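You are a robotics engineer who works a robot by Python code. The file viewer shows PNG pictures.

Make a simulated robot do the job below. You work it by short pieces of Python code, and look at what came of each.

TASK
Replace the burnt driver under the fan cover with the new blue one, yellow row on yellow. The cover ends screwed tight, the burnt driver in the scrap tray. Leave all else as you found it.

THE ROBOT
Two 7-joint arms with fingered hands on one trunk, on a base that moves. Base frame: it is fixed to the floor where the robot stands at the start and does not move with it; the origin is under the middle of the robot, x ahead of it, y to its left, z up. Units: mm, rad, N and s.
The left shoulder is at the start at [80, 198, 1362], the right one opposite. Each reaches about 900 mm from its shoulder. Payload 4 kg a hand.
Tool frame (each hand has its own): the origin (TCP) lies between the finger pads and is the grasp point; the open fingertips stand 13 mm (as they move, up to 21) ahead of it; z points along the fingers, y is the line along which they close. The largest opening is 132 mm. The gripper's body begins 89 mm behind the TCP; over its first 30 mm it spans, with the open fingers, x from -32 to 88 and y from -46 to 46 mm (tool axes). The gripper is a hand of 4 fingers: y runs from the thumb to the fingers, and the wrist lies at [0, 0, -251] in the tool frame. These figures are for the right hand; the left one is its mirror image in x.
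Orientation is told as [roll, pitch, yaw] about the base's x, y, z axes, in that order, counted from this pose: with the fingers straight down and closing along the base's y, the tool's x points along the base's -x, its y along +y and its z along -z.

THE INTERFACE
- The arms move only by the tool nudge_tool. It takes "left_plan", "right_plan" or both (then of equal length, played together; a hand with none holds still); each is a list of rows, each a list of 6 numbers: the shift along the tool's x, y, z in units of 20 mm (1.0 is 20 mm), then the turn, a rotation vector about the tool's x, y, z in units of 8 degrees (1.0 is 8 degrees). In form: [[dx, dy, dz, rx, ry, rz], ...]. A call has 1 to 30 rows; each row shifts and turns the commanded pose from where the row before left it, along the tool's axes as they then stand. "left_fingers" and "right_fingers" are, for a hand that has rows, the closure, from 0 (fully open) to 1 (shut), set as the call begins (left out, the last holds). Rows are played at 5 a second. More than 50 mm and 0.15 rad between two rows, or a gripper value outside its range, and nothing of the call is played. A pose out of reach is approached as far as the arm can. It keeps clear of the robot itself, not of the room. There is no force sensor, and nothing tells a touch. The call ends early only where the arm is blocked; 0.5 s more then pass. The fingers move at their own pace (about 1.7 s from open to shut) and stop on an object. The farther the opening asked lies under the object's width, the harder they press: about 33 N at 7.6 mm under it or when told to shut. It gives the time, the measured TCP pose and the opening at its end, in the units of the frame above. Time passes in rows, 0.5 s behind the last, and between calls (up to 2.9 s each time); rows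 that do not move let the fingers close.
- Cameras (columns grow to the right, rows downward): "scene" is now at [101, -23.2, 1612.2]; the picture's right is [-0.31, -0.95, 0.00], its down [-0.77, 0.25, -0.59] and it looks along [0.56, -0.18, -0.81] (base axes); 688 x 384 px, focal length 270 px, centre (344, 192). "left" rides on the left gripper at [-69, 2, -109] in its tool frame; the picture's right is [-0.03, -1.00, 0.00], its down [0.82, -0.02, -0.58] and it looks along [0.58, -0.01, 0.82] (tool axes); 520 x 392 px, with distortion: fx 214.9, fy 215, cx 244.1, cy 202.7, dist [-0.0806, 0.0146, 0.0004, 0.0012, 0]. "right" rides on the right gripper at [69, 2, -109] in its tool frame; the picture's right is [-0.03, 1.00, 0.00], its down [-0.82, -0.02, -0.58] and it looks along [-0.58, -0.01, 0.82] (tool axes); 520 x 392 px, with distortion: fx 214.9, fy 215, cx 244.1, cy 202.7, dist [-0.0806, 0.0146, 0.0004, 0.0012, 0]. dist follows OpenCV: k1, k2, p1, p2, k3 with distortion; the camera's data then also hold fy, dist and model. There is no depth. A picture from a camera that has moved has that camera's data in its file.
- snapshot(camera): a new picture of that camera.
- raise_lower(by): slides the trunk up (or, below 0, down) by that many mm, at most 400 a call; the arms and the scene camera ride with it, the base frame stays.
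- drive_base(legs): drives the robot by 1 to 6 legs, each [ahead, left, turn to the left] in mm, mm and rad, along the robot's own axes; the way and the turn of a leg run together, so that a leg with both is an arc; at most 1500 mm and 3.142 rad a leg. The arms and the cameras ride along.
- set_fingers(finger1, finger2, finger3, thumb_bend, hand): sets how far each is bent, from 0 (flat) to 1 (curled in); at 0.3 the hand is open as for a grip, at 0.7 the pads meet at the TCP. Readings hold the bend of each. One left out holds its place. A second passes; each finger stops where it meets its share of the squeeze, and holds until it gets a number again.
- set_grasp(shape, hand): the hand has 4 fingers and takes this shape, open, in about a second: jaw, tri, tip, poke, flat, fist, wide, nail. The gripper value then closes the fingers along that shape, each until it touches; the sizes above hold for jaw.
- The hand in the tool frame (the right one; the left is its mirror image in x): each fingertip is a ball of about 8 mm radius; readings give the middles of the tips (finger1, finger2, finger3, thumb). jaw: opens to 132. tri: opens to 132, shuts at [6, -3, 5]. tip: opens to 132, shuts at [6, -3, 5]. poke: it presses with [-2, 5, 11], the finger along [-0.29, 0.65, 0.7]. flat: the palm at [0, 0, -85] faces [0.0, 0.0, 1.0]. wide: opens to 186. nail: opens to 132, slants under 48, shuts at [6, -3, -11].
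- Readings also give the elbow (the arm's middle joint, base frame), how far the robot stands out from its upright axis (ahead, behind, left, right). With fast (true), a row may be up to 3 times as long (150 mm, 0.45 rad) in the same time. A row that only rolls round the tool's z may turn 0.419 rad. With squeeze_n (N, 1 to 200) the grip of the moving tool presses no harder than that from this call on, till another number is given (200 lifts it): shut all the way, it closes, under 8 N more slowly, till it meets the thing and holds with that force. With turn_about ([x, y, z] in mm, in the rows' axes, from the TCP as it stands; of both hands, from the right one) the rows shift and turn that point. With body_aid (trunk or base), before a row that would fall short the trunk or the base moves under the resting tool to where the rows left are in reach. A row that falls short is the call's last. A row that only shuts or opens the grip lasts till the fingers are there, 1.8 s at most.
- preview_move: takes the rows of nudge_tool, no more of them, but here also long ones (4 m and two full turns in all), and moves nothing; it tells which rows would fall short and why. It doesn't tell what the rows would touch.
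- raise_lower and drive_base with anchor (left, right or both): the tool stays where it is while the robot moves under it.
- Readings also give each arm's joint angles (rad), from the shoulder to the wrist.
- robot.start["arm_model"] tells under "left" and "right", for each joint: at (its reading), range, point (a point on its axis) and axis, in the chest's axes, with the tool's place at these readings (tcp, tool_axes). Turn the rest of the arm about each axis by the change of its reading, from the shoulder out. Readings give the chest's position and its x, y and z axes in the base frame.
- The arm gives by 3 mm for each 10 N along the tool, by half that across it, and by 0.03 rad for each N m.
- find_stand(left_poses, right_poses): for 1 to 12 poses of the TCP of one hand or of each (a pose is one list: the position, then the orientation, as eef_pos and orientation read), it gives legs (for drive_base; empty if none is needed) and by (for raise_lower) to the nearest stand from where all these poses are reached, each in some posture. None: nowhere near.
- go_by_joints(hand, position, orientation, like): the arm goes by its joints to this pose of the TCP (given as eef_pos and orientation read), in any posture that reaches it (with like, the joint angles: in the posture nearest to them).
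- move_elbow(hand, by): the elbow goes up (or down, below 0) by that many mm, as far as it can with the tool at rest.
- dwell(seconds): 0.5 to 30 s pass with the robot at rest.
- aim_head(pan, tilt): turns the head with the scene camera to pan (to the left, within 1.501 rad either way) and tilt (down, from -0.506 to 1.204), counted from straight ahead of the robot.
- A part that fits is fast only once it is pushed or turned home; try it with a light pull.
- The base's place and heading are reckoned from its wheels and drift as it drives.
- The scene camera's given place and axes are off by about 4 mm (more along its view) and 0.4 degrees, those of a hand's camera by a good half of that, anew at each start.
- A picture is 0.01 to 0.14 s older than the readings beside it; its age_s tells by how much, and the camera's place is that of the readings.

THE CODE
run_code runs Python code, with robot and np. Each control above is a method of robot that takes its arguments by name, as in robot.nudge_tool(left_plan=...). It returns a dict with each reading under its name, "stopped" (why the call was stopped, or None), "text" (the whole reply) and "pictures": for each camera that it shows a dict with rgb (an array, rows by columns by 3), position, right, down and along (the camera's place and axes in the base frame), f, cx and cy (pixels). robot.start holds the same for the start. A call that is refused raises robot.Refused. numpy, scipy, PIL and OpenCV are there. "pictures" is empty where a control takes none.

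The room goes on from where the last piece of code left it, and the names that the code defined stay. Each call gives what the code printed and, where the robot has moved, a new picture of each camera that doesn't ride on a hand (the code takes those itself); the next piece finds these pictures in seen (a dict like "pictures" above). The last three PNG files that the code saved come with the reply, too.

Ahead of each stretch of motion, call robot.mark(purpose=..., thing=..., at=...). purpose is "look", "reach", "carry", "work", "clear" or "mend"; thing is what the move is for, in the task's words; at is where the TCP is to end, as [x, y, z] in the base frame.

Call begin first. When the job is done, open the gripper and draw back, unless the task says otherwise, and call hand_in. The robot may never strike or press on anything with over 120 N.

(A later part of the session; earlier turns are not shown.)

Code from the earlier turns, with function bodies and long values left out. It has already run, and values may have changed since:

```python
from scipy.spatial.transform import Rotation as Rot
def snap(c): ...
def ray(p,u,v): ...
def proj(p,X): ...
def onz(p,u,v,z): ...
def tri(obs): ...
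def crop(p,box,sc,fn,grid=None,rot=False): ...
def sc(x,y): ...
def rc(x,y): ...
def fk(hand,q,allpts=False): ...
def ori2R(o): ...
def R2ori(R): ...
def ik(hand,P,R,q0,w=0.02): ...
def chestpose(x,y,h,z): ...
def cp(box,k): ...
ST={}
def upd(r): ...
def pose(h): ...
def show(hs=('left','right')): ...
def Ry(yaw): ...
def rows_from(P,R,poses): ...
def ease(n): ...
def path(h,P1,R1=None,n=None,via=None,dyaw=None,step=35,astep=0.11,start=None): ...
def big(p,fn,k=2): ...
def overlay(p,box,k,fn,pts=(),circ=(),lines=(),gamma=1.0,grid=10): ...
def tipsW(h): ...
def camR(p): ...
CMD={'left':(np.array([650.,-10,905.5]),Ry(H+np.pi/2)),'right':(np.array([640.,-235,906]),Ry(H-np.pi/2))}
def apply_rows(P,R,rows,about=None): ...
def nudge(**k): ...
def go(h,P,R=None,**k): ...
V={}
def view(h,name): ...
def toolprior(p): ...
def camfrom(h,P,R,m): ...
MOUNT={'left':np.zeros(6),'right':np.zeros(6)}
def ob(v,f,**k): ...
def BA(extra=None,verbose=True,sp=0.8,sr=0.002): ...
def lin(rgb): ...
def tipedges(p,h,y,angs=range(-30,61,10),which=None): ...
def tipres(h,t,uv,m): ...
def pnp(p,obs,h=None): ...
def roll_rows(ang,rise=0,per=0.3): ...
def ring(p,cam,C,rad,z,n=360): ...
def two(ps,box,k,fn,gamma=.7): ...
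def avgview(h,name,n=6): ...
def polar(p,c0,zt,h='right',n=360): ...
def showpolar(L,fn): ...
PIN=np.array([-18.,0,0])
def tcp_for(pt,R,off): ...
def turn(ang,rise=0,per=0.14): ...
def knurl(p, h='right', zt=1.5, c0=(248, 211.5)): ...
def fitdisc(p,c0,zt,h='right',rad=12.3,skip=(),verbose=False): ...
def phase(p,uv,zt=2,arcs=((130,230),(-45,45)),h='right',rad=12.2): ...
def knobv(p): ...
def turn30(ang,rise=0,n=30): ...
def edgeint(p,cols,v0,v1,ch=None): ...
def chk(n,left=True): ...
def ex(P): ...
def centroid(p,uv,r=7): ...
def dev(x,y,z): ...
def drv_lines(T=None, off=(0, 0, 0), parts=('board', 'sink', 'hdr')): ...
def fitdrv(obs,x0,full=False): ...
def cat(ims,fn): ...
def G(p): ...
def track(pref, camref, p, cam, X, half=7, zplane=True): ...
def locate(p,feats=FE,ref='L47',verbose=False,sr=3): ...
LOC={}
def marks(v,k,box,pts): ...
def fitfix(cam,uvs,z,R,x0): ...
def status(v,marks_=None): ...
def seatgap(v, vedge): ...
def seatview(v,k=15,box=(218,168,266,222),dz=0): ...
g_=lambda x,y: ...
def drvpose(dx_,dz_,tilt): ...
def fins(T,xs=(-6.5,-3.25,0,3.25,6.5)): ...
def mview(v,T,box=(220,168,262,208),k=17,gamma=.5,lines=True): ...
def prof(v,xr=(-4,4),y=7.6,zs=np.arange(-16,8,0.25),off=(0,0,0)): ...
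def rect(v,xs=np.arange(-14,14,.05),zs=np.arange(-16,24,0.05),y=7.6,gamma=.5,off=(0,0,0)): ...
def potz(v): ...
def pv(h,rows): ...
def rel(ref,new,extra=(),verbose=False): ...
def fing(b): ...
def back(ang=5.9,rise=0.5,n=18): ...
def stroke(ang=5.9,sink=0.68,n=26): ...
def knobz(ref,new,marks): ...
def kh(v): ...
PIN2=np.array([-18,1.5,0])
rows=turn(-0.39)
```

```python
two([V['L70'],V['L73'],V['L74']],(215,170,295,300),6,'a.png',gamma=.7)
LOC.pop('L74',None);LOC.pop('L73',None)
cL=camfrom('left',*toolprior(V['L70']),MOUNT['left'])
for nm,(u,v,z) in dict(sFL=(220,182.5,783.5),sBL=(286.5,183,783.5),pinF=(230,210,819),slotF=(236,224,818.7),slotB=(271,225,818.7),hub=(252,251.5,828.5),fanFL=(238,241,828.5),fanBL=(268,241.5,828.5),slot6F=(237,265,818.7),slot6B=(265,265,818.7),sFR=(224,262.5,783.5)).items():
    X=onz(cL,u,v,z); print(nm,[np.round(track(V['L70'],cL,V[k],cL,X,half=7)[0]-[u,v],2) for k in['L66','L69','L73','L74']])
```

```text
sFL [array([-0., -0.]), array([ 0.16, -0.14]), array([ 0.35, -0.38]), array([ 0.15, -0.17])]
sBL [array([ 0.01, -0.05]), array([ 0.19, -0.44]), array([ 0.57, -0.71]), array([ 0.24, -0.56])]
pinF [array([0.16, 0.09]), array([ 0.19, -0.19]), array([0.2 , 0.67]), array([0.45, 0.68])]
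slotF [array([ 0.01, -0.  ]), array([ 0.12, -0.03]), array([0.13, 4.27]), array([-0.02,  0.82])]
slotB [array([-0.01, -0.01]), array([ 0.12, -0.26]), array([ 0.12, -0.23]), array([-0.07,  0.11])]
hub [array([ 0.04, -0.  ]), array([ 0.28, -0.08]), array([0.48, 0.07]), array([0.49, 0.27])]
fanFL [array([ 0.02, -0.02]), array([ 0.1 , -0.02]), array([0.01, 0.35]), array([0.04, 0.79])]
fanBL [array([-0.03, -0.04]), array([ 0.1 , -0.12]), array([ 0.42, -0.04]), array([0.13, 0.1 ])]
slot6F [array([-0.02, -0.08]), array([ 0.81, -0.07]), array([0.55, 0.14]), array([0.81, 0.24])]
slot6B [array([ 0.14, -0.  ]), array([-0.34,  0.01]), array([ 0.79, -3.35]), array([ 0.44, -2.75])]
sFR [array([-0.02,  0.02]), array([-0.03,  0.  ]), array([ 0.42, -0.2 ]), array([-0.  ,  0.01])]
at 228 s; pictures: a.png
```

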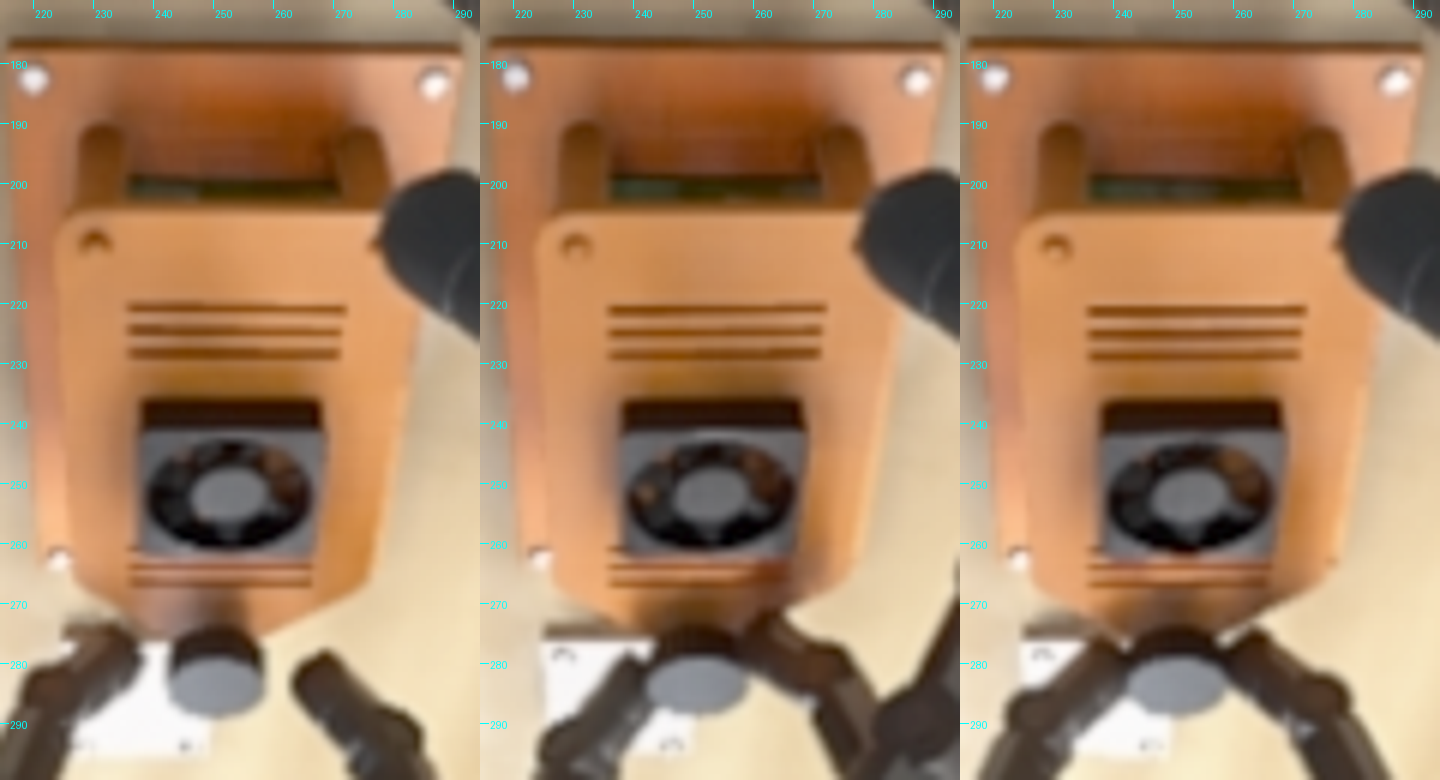

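```python
fing(0.595); chk('75'); kh('L75')
def covchk(ks,ref='L70'):
    for nm,(u,v,z) in dict(sFL=(220,182.5,783.5),sBL=(286.5,183,783.5),pinF=(230,210,819),hub=(252,251.5,828.5),fanFL=(238,241,828.5),fanBL=(268,241.5,828.5),sFR=(224,262.5,783.5)).items():
        X=onz(cL,u,v,z); print(nm,[np.round(track(V[ref],cL,V[k],cL,X,half=7)[0]-[u,v],2) for k in ks])
covchk(['L4','L74','L75'])
two([V['L4'],V['L70'],V['L75']],(215,170,295,300),6,'a.png',gamma=.7)
two([V['R74'],V['R75']],(195,165,300,245),7,'b.png',gamma=.6)
```

```text
knob [250.4  212.76] 12.28 [-18.16   2.03   2.  ] [(-5.9, 0.028), (-4.9, 0.042)] tips [[-18.6, 26.3, 5.9], [-17.8, -25.8, 5.8]] j7 2.421
  knob near 279.78 far 289.21 fan 241.56 diff 38.22
L75 near 279.78 far 289.21 fan 241.56  h 42.94
sFL [array([-0.15, -0.05]), array([ 0.15, -0.17]), array([ 0.17, -0.11])]
sBL [array([-0.02, -0.33]), array([ 0.24, -0.56]), array([ 0.18, -0.47])]
pinF [array([-0.35,  0.04]), array([0.45, 0.68]), array([ 0.39, -0.11])]
hub [array([-0.42,  0.02]), array([0.49, 0.27]), array([-0.18,  0.05])]
fanFL [array([-0.57,  0.11]), array([0.04, 0.79]), array([-0.13, -0.05])]
fanBL [array([-0.32, -0.01]), array([0.13, 0.1 ]), array([ 0.01, -0.11])]
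sFR [array([-0.12, -0.06]), array([-0.  ,  0.01]), array([ 0.02, -0.07])]
at 229 s; pictures: scene, a.png, b.png
```

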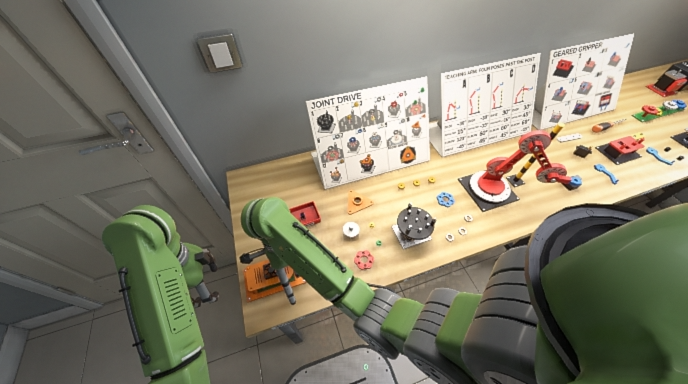

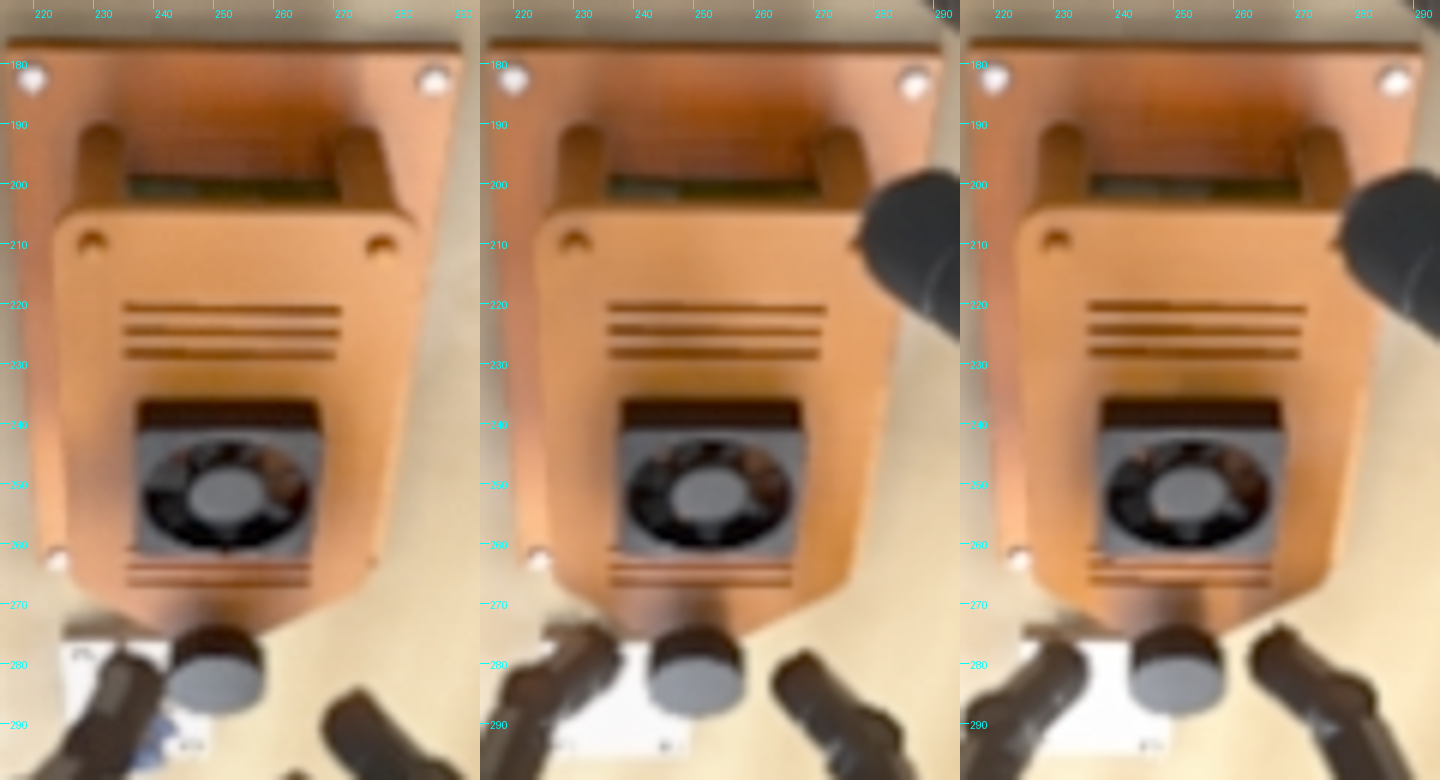

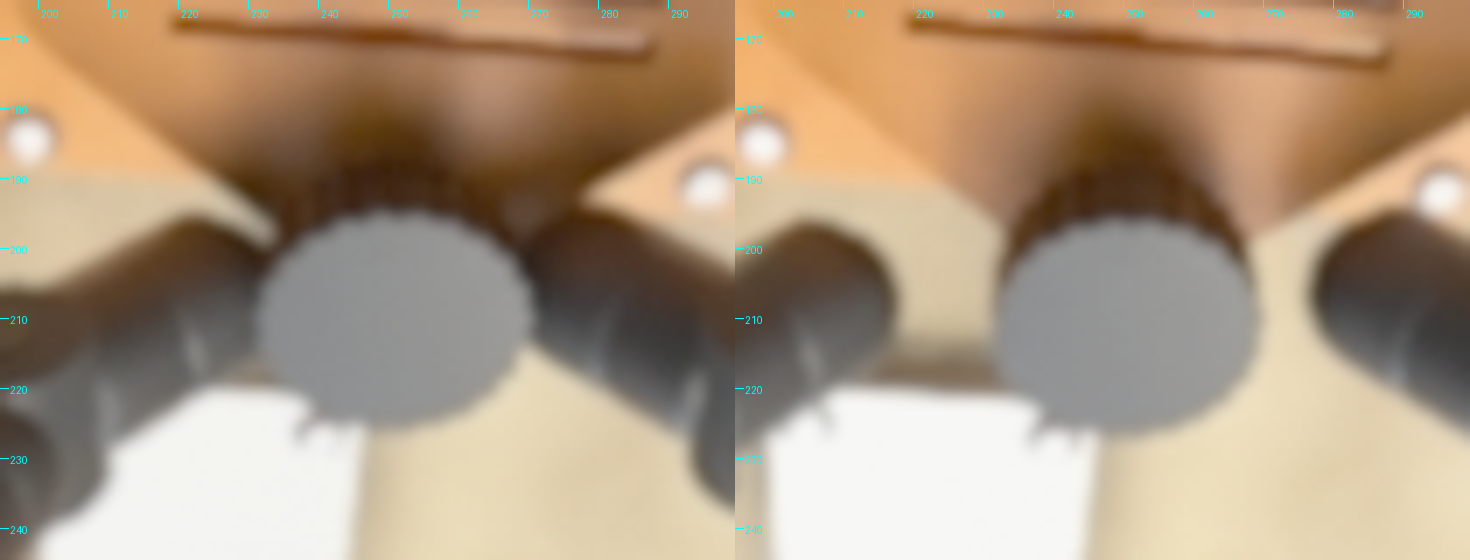

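```python
def about_rows(dyaw,dP,n):
    P,R=CMD['right']; K=P+R@PIN; out=[]
    for e in ease(n):
        Rn=Rot.from_euler('z',dyaw*e).as_matrix()@R; out.append((K+np.array(dP)*e-Rn@PIN,Rn))
    return rows_from(P,R,out)
rows=about_rows(2.4,[1.5,-0.1,1.3],10); print(np.abs(np.array(rows)[:,5]).max()*np.radians(8))
r=nudge(right_plan=rows,fast=True)
chk('76',left=False)
fing(0.655); chk('77'); kh('L77'); covchk(['L77'])
two([V['R76'],V['R77']],(195,165,300,245),7,'b.png',gamma=.6)
```

```text
0.2976000000000052
right cmd [ 637.12 -228.35  837.  ] yaw 0.855 read-cmd [1.88 0.35 0.2 ] mrad [-0.65 -0.76 12.43] w 178.7
  knob [247.63 211.49] 12.19 [-17.09   0.29   2.  ] [(-2.2, 0.024), (-3.4, 0.03)] tips [[-17.8, 26.2, 5.7], [-17.7, -25.9, 5.0]] j7 0.082
  knob [247.42 211.12] 12.12 [-16.79   0.16   2.  ] [(-1.4, 0.027), (-5.2, 0.034)] tips [[-17.6, 18.5, 5.8], [-18.5, -18.0, 6.0]] j7 0.087
  knob near 279.75 far 289.32 fan 241.54 diff 38.21
L77 near 279.75 far 289.32 fan 241.54  h 43.00
sFL [array([ 0.11, -0.08])]
sBL [array([ 0.04, -0.13])]
pinF [array([-0.37, -0.11])]
hub [array([ 0.4 , -1.03])]
fanFL [array([-0.6 , -0.05])]
fanBL [array([-0.47,  0.09])]
sFR [array([-0.43,  0.19])]
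at 232 s; pictures: scene, b.png
```

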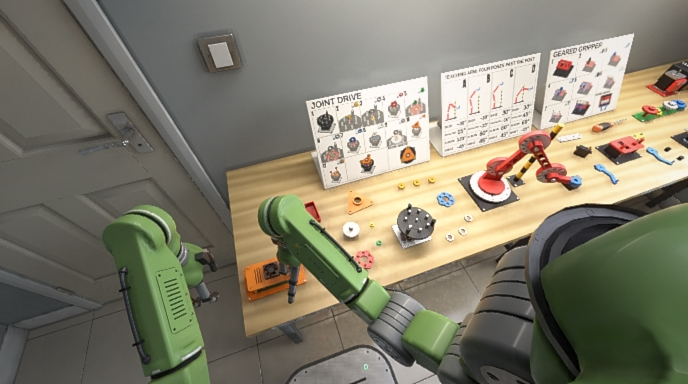

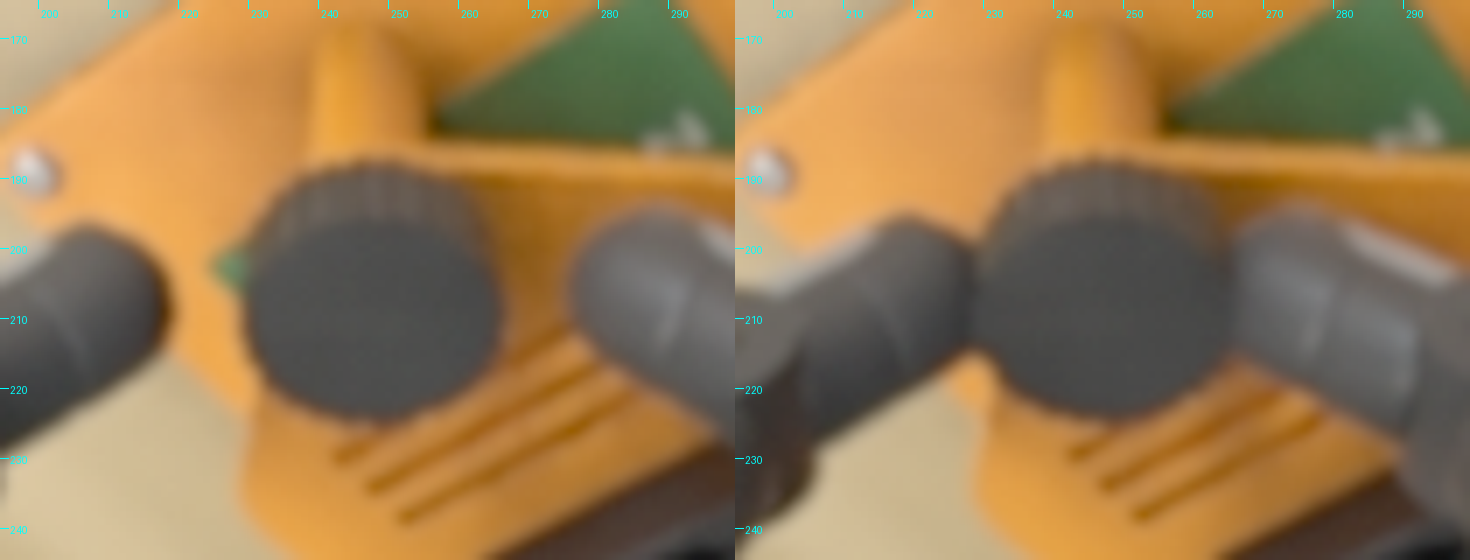

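```python
r=nudge(right_plan=turn(-0.655,-0.08),turn_about=PIN.tolist())
chk('78'); kh('L78'); covchk(['L78'])
two([V['R77'],V['R78']],(195,165,300,245),7,'b.png',gamma=.6)
```

```text
right cmd [ 631.29 -218.34  836.92] yaw 0.200 read-cmd [1.01 0.54 0.28] mrad [1.96 0.4  4.43] w 179.5
  knob [246.64 211.24] 12.07 [-16.88  -0.33   2.  ] [(-4.1, 0.025), (-4.4, 0.05)] tips [[-17.5, 19.1, 6.3], [-17.7, -18.9, 6.5]] j7 0.714
  knob near 273.42 far 283.65 fan 241.52 diff 31.90
L78 near 273.42 far 283.65 fan 241.52  h 37.01
sFL [array([ 0.09, -0.02])]
sBL [array([ 0.03, -0.08])]
pinF [array([-0.37, -0.09])]
hub [array([-0.09, -0.88])]
fanFL [array([-0.73, -0.45])]
fanBL [array([-0.49,  0.09])]
sFR [array([-0.1 , -0.12])]
at 234 s; pictures: scene, b.png
```

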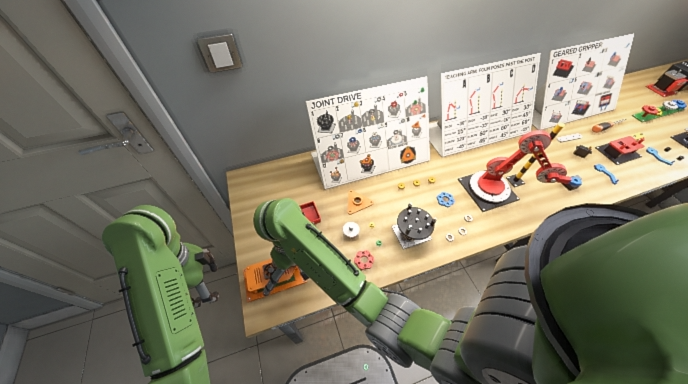

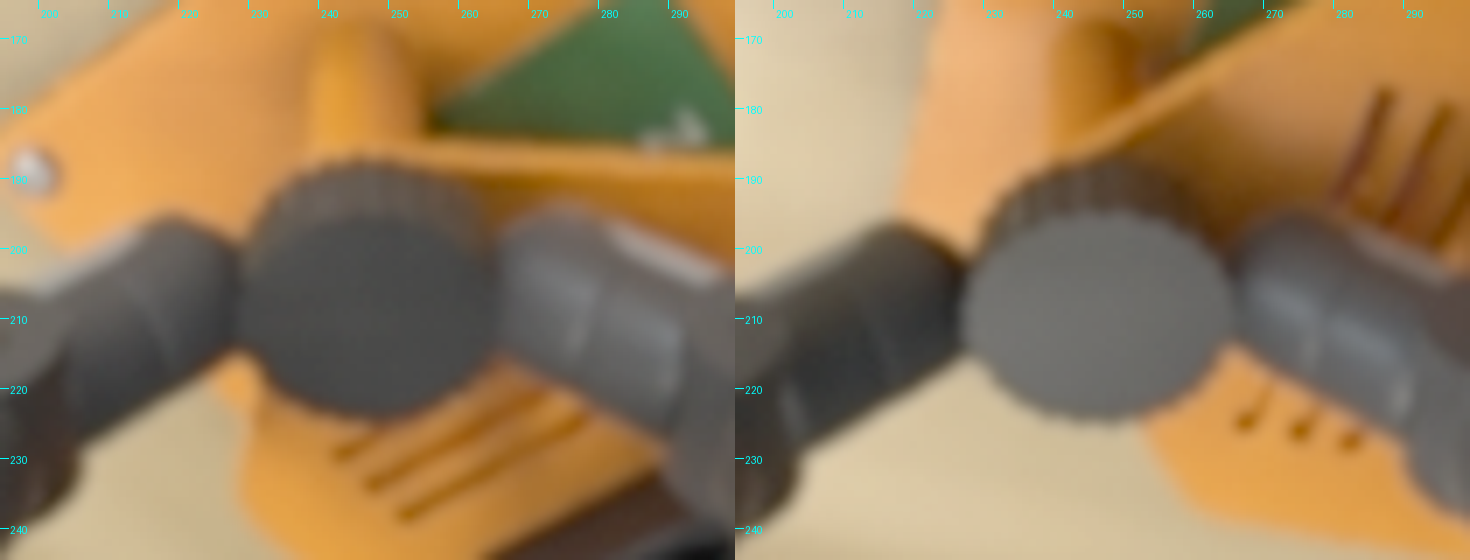

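```python
r=nudge(right_plan=turn(-0.655,-0.08),turn_about=PIN.tolist())
chk('79'); covchk(['L79'])
two([V['R78'],V['R79']],(195,165,300,245),7,'b.png',gamma=.6)
```

```text
right cmd [ 632.77 -206.86  836.84] yaw -0.455 read-cmd [0.13 0.26 1.66] mrad [2.24 0.03 7.43] w 179.5
  knob [247.46 211.15] 12.05 [-16.82   0.19   2.  ] [(-4.1, 0.022), (-4.1, 0.036)] tips [[-17.9, 17.9, 6.1], [-17.7, -18.6, 5.7]] j7 1.335
  knob near 280.76 far 273.54 fan 241.57 diff 39.19
sFL [array([-0.01, -0.06])]
sBL [array([-0.02, -0.21])]
pinF [array([-0.23, -0.01])]
hub [array([ 4.54, -1.64])]
fanFL [array([-0.89, -0.1 ])]
fanBL [array([-0.6 ,  0.18])]
sFR [array([-0.07, -0.02])]
at 235 s; pictures: scene, b.png
```

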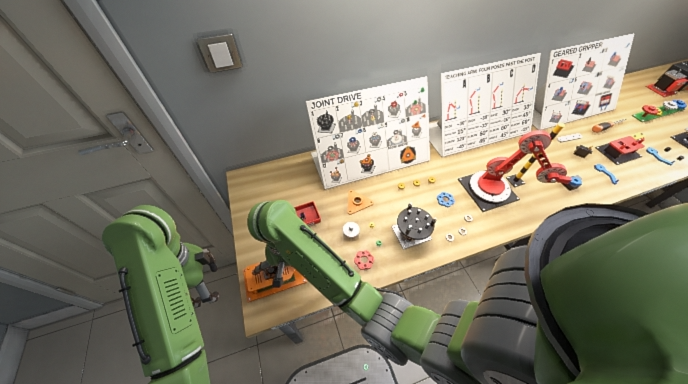

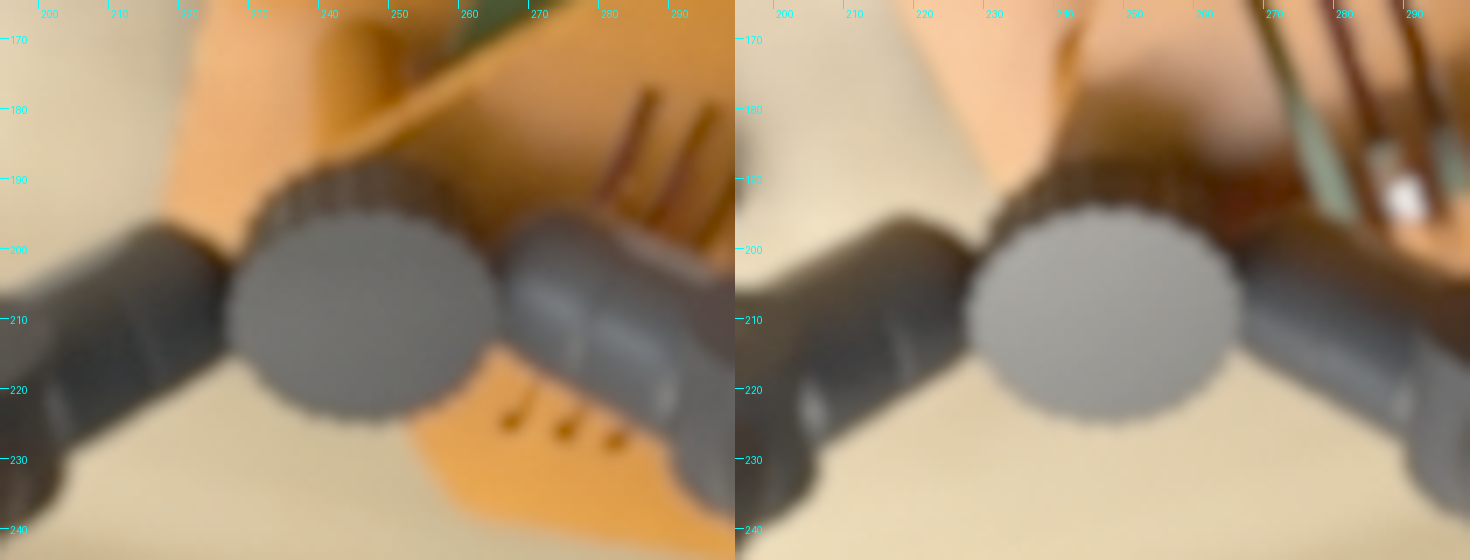

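```python
r=nudge(right_plan=turn(-0.655,-0.08),turn_about=PIN.tolist())
chk('80'); kh('L80'); covchk(['L80'])
two([V['R79'],V['R80']],(195,165,300,245),7,'b.png',gamma=.6)
```

```text
right cmd [ 640.94 -198.65  836.76] yaw -1.110 read-cmd [-0.24 -0.15  0.44] mrad [0.89 2.68 7.43] w 179.5
  knob [247.61 211.3 ] 12.05 [-16.94   0.28   2.  ] [(-4.9, 0.025), (-5.0, 0.037)] tips [[-18.0, 19.3, 5.4], [-18.0, -17.8, 5.7]] j7 1.972
  knob near 279.72 far 289.20 fan 241.56 diff 38.16
L80 near 279.72 far 289.20 fan 241.56  h 42.90
sFL [array([0.02, 0.01])]
sBL [array([ 0.01, -0.08])]
pinF [array([-0.24, -0.05])]
hub [array([-0.24, -0.15])]
fanFL [array([-0.87, -0.22])]
fanBL [array([-0.46, -0.04])]
sFR [array([-0.09,  0.07])]
at 237 s; pictures: scene, b.png
```

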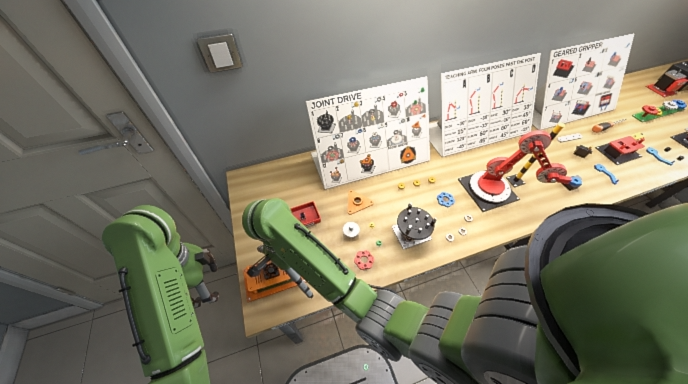

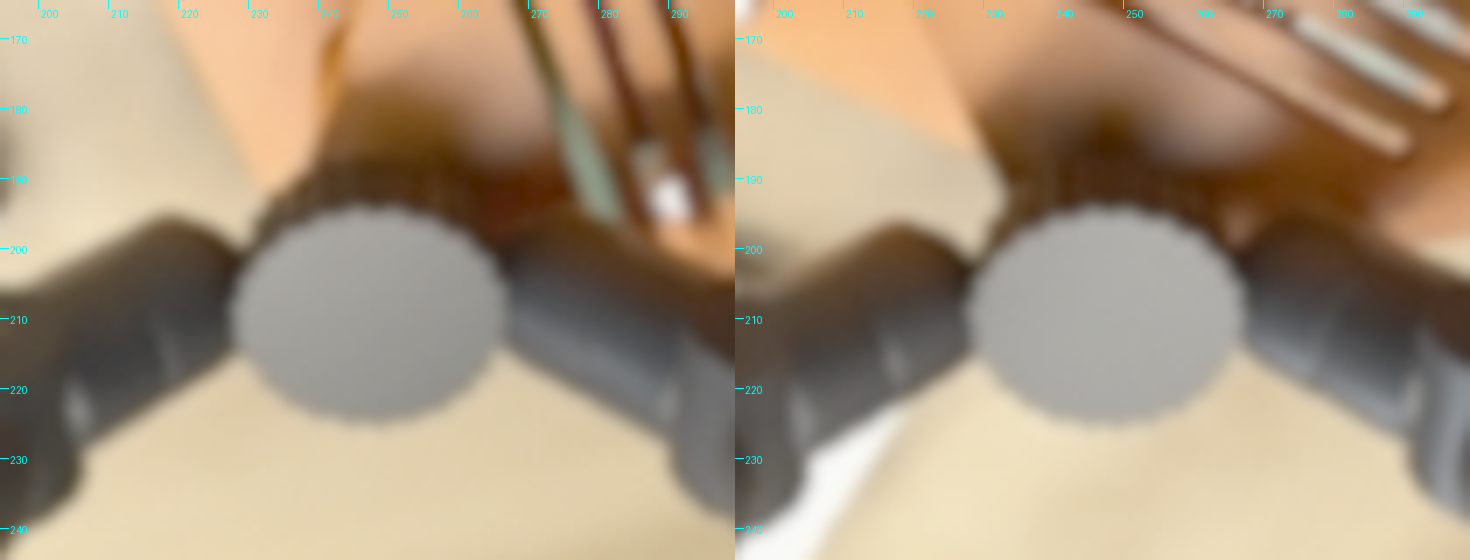

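```python
r=nudge(right_plan=turn(-0.655,-0.08),turn_about=PIN.tolist())
chk('81'); kh('L81'); covchk(['L81'])
two([V['R80'],V['R81']],(195,165,300,245),7,'b.png',gamma=.6)
```

```text
right cmd [ 652.42 -197.11  836.68] yaw -1.765 read-cmd [-1.42  1.01 -0.28] mrad [-2.95  0.57  9.43] w 179.5
  knob [249.27 211.74] 12.1 [-17.32   1.33   2.  ] [(-3.3, 0.027), (-7.4, 0.036)] tips [[-18.9, 20.2, 4.7], [-17.9, -17.2, 6.3]] j7 2.625
  knob near 279.68 far 289.12 fan 241.60 diff 38.08
L81 near 279.68 far 289.12 fan 241.60  h 42.80
sFL [array([-0.06,  0.06])]
sBL [array([ 0.03, -0.03])]
pinF [array([-0.17, -0.07])]
hub [array([-0.46,  0.06])]
fanFL [array([-0.69,  0.06])]
fanBL [array([-0.59,  0.09])]
sFR [array([-0.22, -0.02])]
at 240 s; pictures: scene, b.png
```

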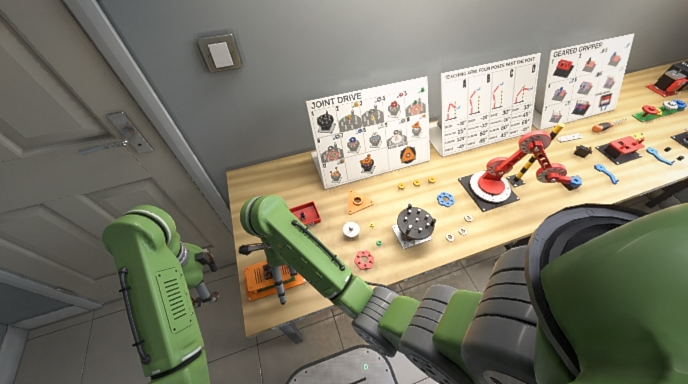

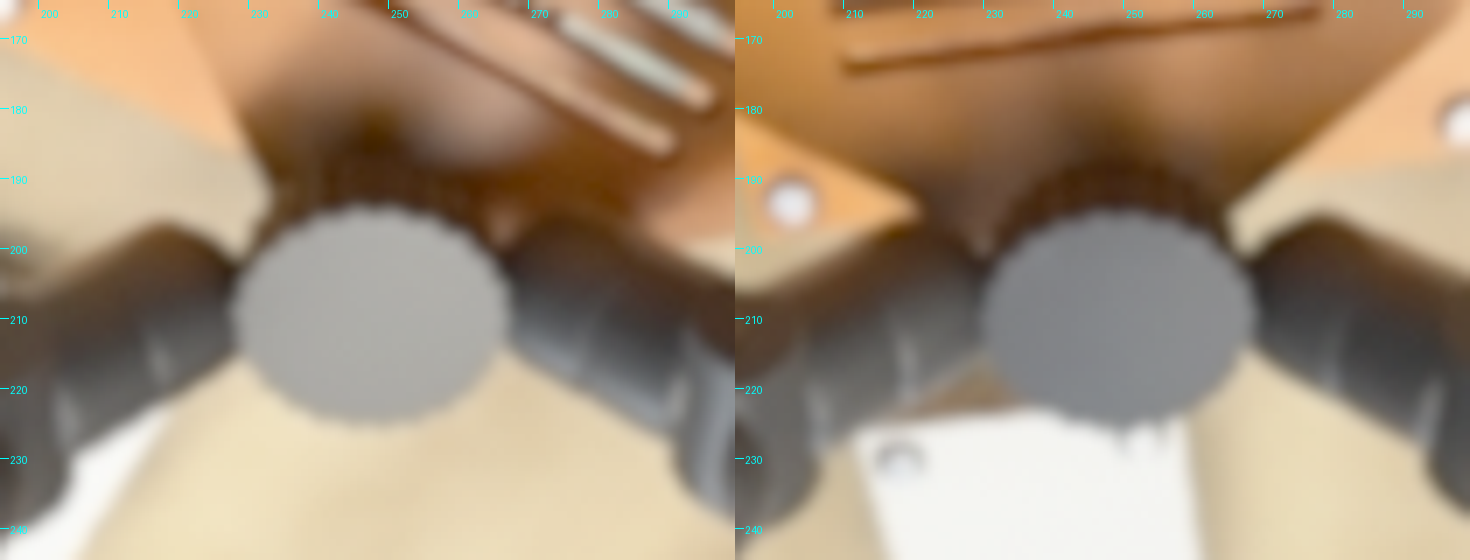

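```python
r=nudge(right_plan=turn(-0.13),turn_about=PIN.tolist())
chk('82'); kh('L82')
two([V['R81'],V['R82']],(195,165,300,245),7,'b.png',gamma=.6)
```

```text
right cmd [ 654.68 -197.71  836.68] yaw -1.895 read-cmd [-1.78  0.21  0.82] mrad [-0.02  6.32 13.42] w 179.5
  knob [248.52 211.82] 12.1 [-17.37   0.85   2.  ] [(6.6, 0.03), (7.3, 0.048)] tips [[-17.3, 18.9, 4.6], [-17.9, -17.2, 6.3]] j7 2.744
  knob near 279.61 far 289.02 fan 241.58 diff 38.03
L82 near 279.61 far 289.02 fan 241.58  h 42.74
at 240 s; pictures: scene, b.png
```

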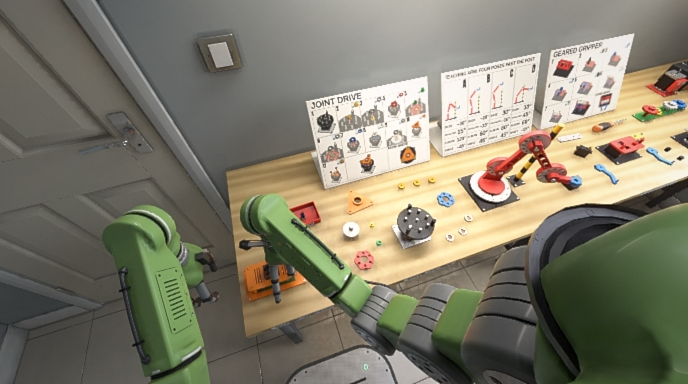

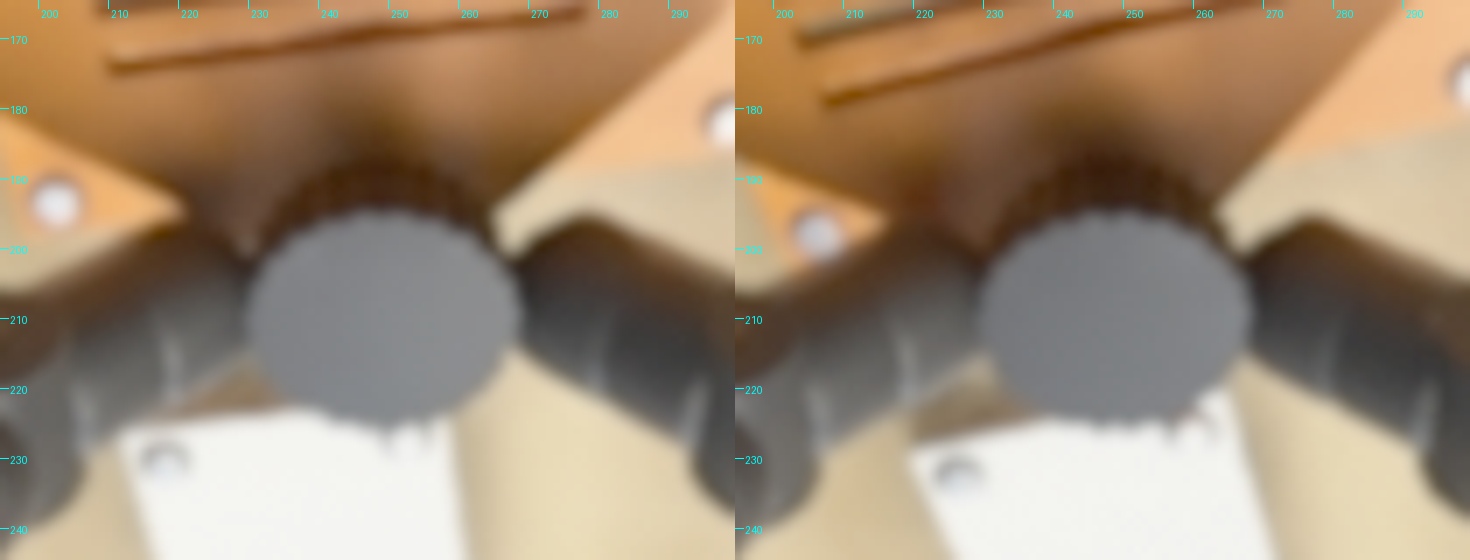

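```python
fing(0.595); chk('83'); kh('L83')
r=nudge(right_plan=about_rows(2.75,[0.2,0,0.0],11),fast=True)
fing(0.655); chk('84',left=False)
r=nudge(right_plan=turn(-0.655,-0.08),turn_about=PIN.tolist())
chk('85',left=False)
two([V['R84'],V['R85']],(195,165,300,245),7,'b.png',gamma=.6)
```

```text
knob [249.16 211.4 ] 12.13 [-17.05   1.26   2.  ] [(6.1, 0.025), (7.2, 0.034)] tips [[-17.8, 26.5, 4.4], [-18.2, -26.9, 5.1]] j7 2.744
  knob near 279.66 far 289.08 fan 241.59 diff 38.06
L83 near 279.66 far 289.08 fan 241.59  h 42.78
right cmd [ 637.32 -228.35  836.68] yaw 0.855 read-cmd [-0.62  0.35  1.62] mrad [-0.45 -3.58  7.43] w 177.7
  knob [247.64 211.24] 12.02 [-16.89   0.3    2.  ] [(-1.0, 0.028), (-2.7, 0.034)] tips [[-18.2, 17.9, 6.2], [-17.9, -18.1, 7.6]] j7 0.082
right cmd [ 631.49 -218.34  836.6 ] yaw 0.200 read-cmd [-1.39  1.14  2.  ] mrad [-0.4   1.96  5.43] w 177.7
  knob [246.75 211.9 ] 12.01 [-17.4   -0.27   2.  ] [(-6.1, 0.023), (-7.2, 0.035)] tips [[-18.2, 17.9, 6.2], [-18.0, -18.1, 6.1]] j7 0.702
at 247 s; pictures: scene, b.png
```

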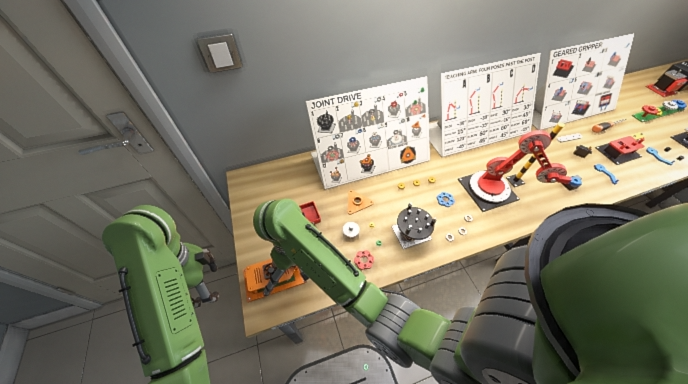

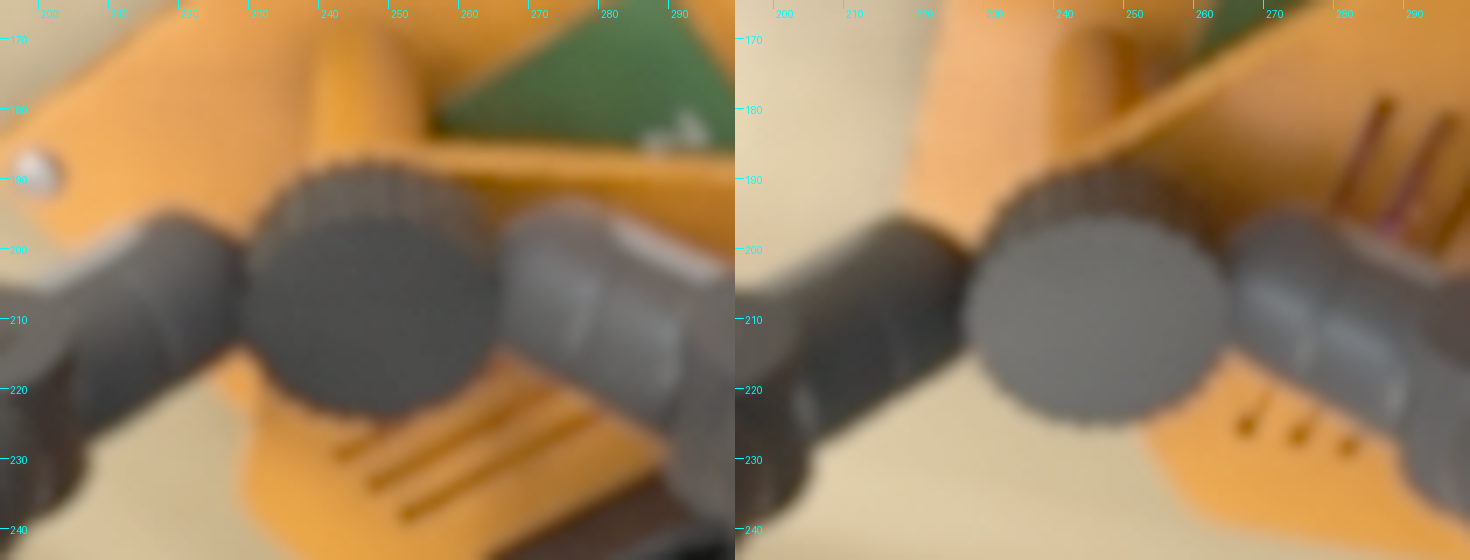

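```python
r=nudge(right_plan=turn(-0.10),turn_about=PIN.tolist())
chk('86',left=False); print(ST['right_orientation'], R2ori(V['R85']['read'][1]))
two([V['R85'],V['R86']],(195,165,300,245),7,'b.png',gamma=.6)
```

```text
right cmd [ 631.23 -216.56  836.6 ] yaw 0.100 read-cmd [-0.03  0.06  1.1 ] mrad [-3.4   3.66 10.43] w 177.7
  knob [247.02 211.8 ] 12.08 [-17.32  -0.1    2.  ] [(-7.1, 0.024), (7.4, 0.039)] tips [[-18.2, 17.9, 6.2], [-18.0, -18.1, 6.1]] j7 0.789
[-0.003, 0.004, 0.11] [0.  0.  0.2]
at 248 s; pictures: scene, b.png
```

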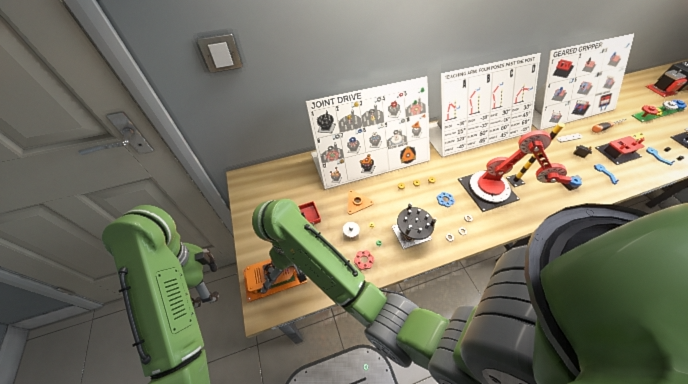

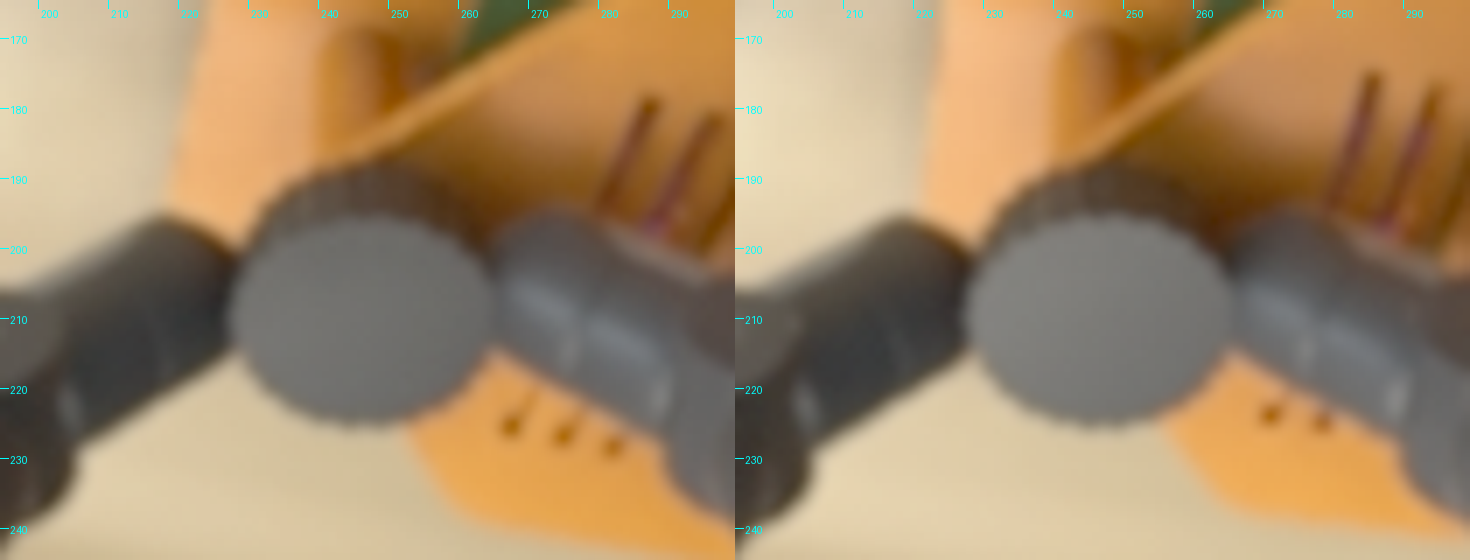

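```python
r=nudge(right_plan=turn(-0.39,-0.04),turn_about=PIN.tolist())
chk('87',left=False); print(ST['right_orientation'])
two([V['R86'],V['R87']],(195,165,300,245),7,'b.png',gamma=.6)
```

```text
right cmd [ 631.89 -209.62  836.56] yaw -0.290 read-cmd [0.61 0.92 0.64] mrad [0.85 2.88 9.43] w 177.7
  knob [247.36 210.81] 12.01 [-16.54   0.13   2.  ] [(4.8, 0.025), (4.1, 0.044)] tips [[-18.2, 17.9, 6.2], [-18.0, -18.1, 6.1]] j7 1.169
[0.0, 0.003, -0.281]
at 249 s; pictures: scene, b.png
```

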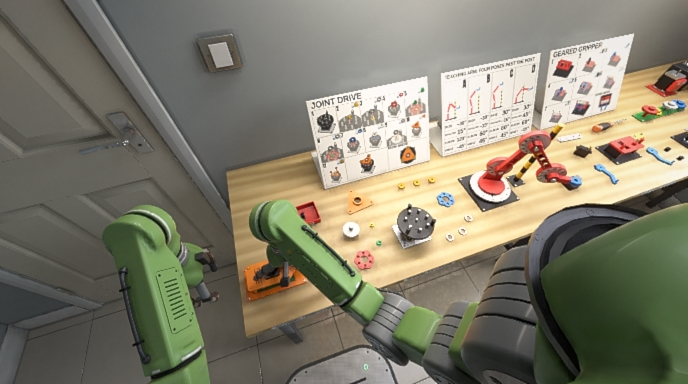

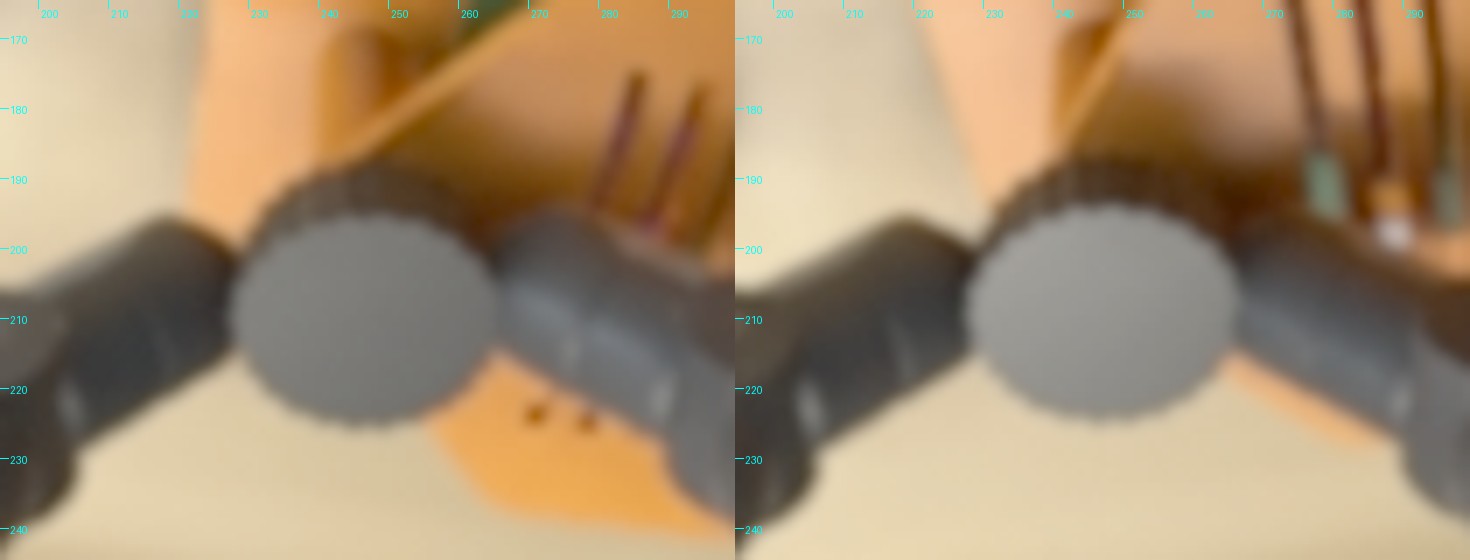

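```python
def kph(n):
    p=avgview('right','R'+n,4)
    uv2,rad,C=fitdisc(p,(247,211),2,skip=[(25,75),(285,335)]); ph=phase(p,uv2)
    return ph[1][0],ph[0][0],C,ST['right_orientation'][2]
ph0,_,C0,y0=kph('87')
for i in range(7):
    r=upd(robot.nudge_tool(right_plan=turn(-0.2,-0.02),turn_about=PIN.tolist())); CMD['right']=apply_rows(*CMD['right'],turn(-0.2,-0.02),PIN)
    ph,phb,C,y=kph('88_%d'%i)
    lag=(ph0-ph+1.75)%15-1.75; adv=np.degrees(y0-y)-lag
    print(i,'yaw',y,'phase',ph,phb,'lag %.1f knob advance %.1f'%(lag,adv),C,ST['right_fingertips'][1:3])
    ph0,y0=ph,y
    if adv<3 or abs(C[0]+17)>2 or abs(C[1])>2: break
p=avgview('left','L88',6); kh('L88'); covchk(['L88'])
two([V['R87'],V['R88_%d'%i]],(195,165,300,245),7,'b.png',gamma=.6)
```

```text
0 yaw -0.481 phase 2.4 2.6 lag 1.7 knob advance 9.8 [-16.45   0.13   2.  ] [[-18.2, 17.9, 6.2], [-18.0, -18.1, 6.1]]
1 yaw -0.684 phase -0.0 0.3 lag 2.4 knob advance 9.2 [-16.75  -0.27   2.  ] [[-17.9, 18.2, 4.6], [-18.0, -18.1, 6.1]]
2 yaw -0.883 phase -1.2 -1.3 lag 1.2 knob advance 10.2 [-16.29  -0.08   2.  ] [[-17.9, 18.2, 4.6], [-18.0, -18.1, 6.1]]
3 yaw -1.078 phase -3.2 -3.3 lag 2.0 knob advance 9.2 [-16.65  -0.21   2.  ] [[-17.9, 18.2, 4.6], [-18.0, -18.1, 6.1]]
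4 yaw -1.286 phase 2.6 2.9 lag 9.2 knob advance 2.7 [-16.55  -0.16   2.  ] [[-18.1, 18.0, 5.7], [-17.9, -17.5, 5.5]]
L88 near 279.51 far 289.03 fan 241.47  h 42.80
sFL [array([ 0.19, -0.15])]
sBL [array([ 0.25, -0.62])]
pinF [array([-0.1 , -0.25])]
hub [array([-0.53, -0.13])]
fanFL [array([-0.55, -0.2 ])]
fanBL [array([-0.12, -0.5 ])]
sFR [array([-0.11, -0.03])]
at 253 s; pictures: scene, b.png
```

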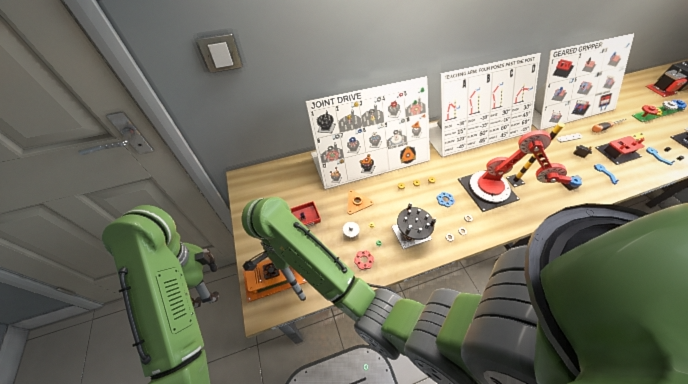

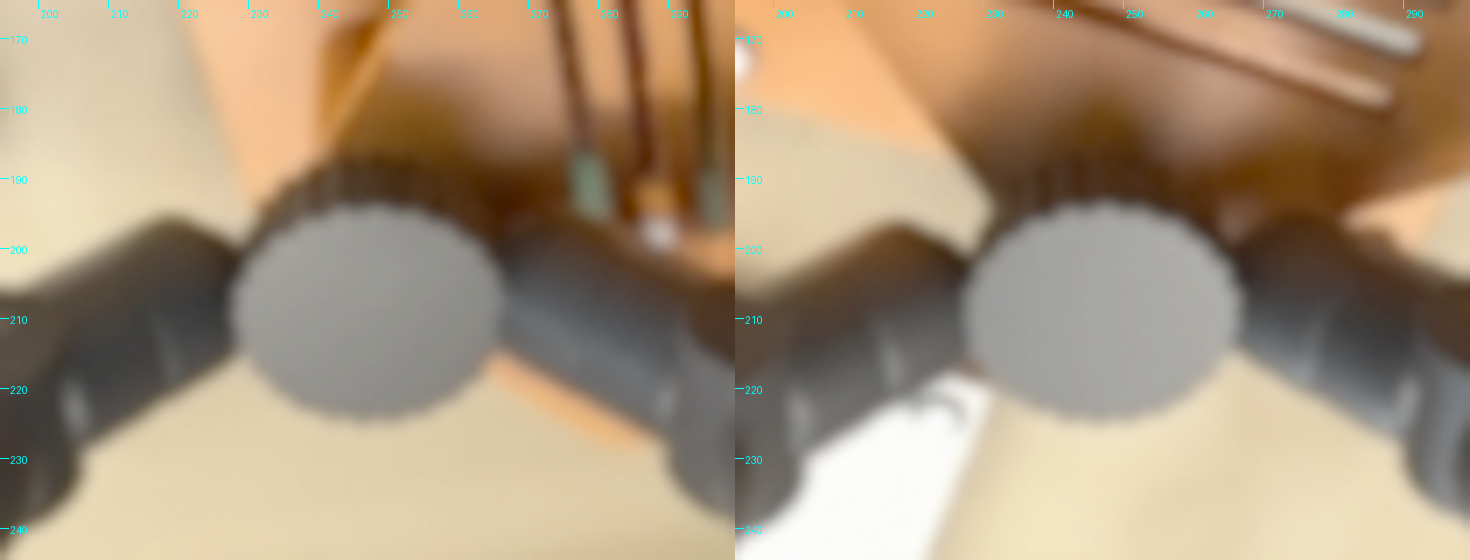

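```python
fing(0.675)
ph0,_,C0,y0=kph('89'); print(ph0,C0,y0,ST['right_fingertips'][1:3])
for i in range(2):
    r=upd(robot.nudge_tool(right_plan=turn(-0.19),turn_about=PIN.tolist())); CMD['right']=apply_rows(*CMD['right'],turn(-0.19),PIN)
    ph,phb,C,y=kph('90_%d'%i)
    lag=(ph0-ph+1.75)%15-1.75; adv=np.degrees(y0-y)-lag
    print(i,'yaw',y,'phase',ph,phb,'lag %.1f knob advance %.1f'%(lag,adv),C,ST['right_fingertips'][1:3])
    ph0,y0=ph,y
    if adv<2 or abs(C[0]+17)>2.5 or abs(C[1])>2.5: break
p=avgview('left','L90',6); kh('L90'); covchk(['L90'])
two([V['R89'],V['R90_%d'%i]],(195,165,300,245),7,'b.png',gamma=.6)
```

```text
2.4 [-15.39  -1.34   2.  ] -1.286 [[-17.6, 15.7, 7.5], [-17.9, -19.2, 7.6]]
0 yaw -1.469 phase -7.3 6.6 lag 9.7 knob advance 0.8 [-16.92  -1.55   2.  ] [[-17.6, 15.7, 7.5], [-17.8, -18.8, 9.3]]
L90 near 279.81 far 289.22 fan 241.73  h 42.79
sFL [array([-0.03,  0.27])]
sBL [array([-0.23,  0.18])]
pinF [array([-0.16,  0.07])]
hub [array([-0.66,  0.34])]
fanFL [array([-0.68,  0.11])]
fanBL [array([-0.5 ,  0.28])]
sFR [array([-0.15,  0.31])]
at 254 s; pictures: scene, b.png
```

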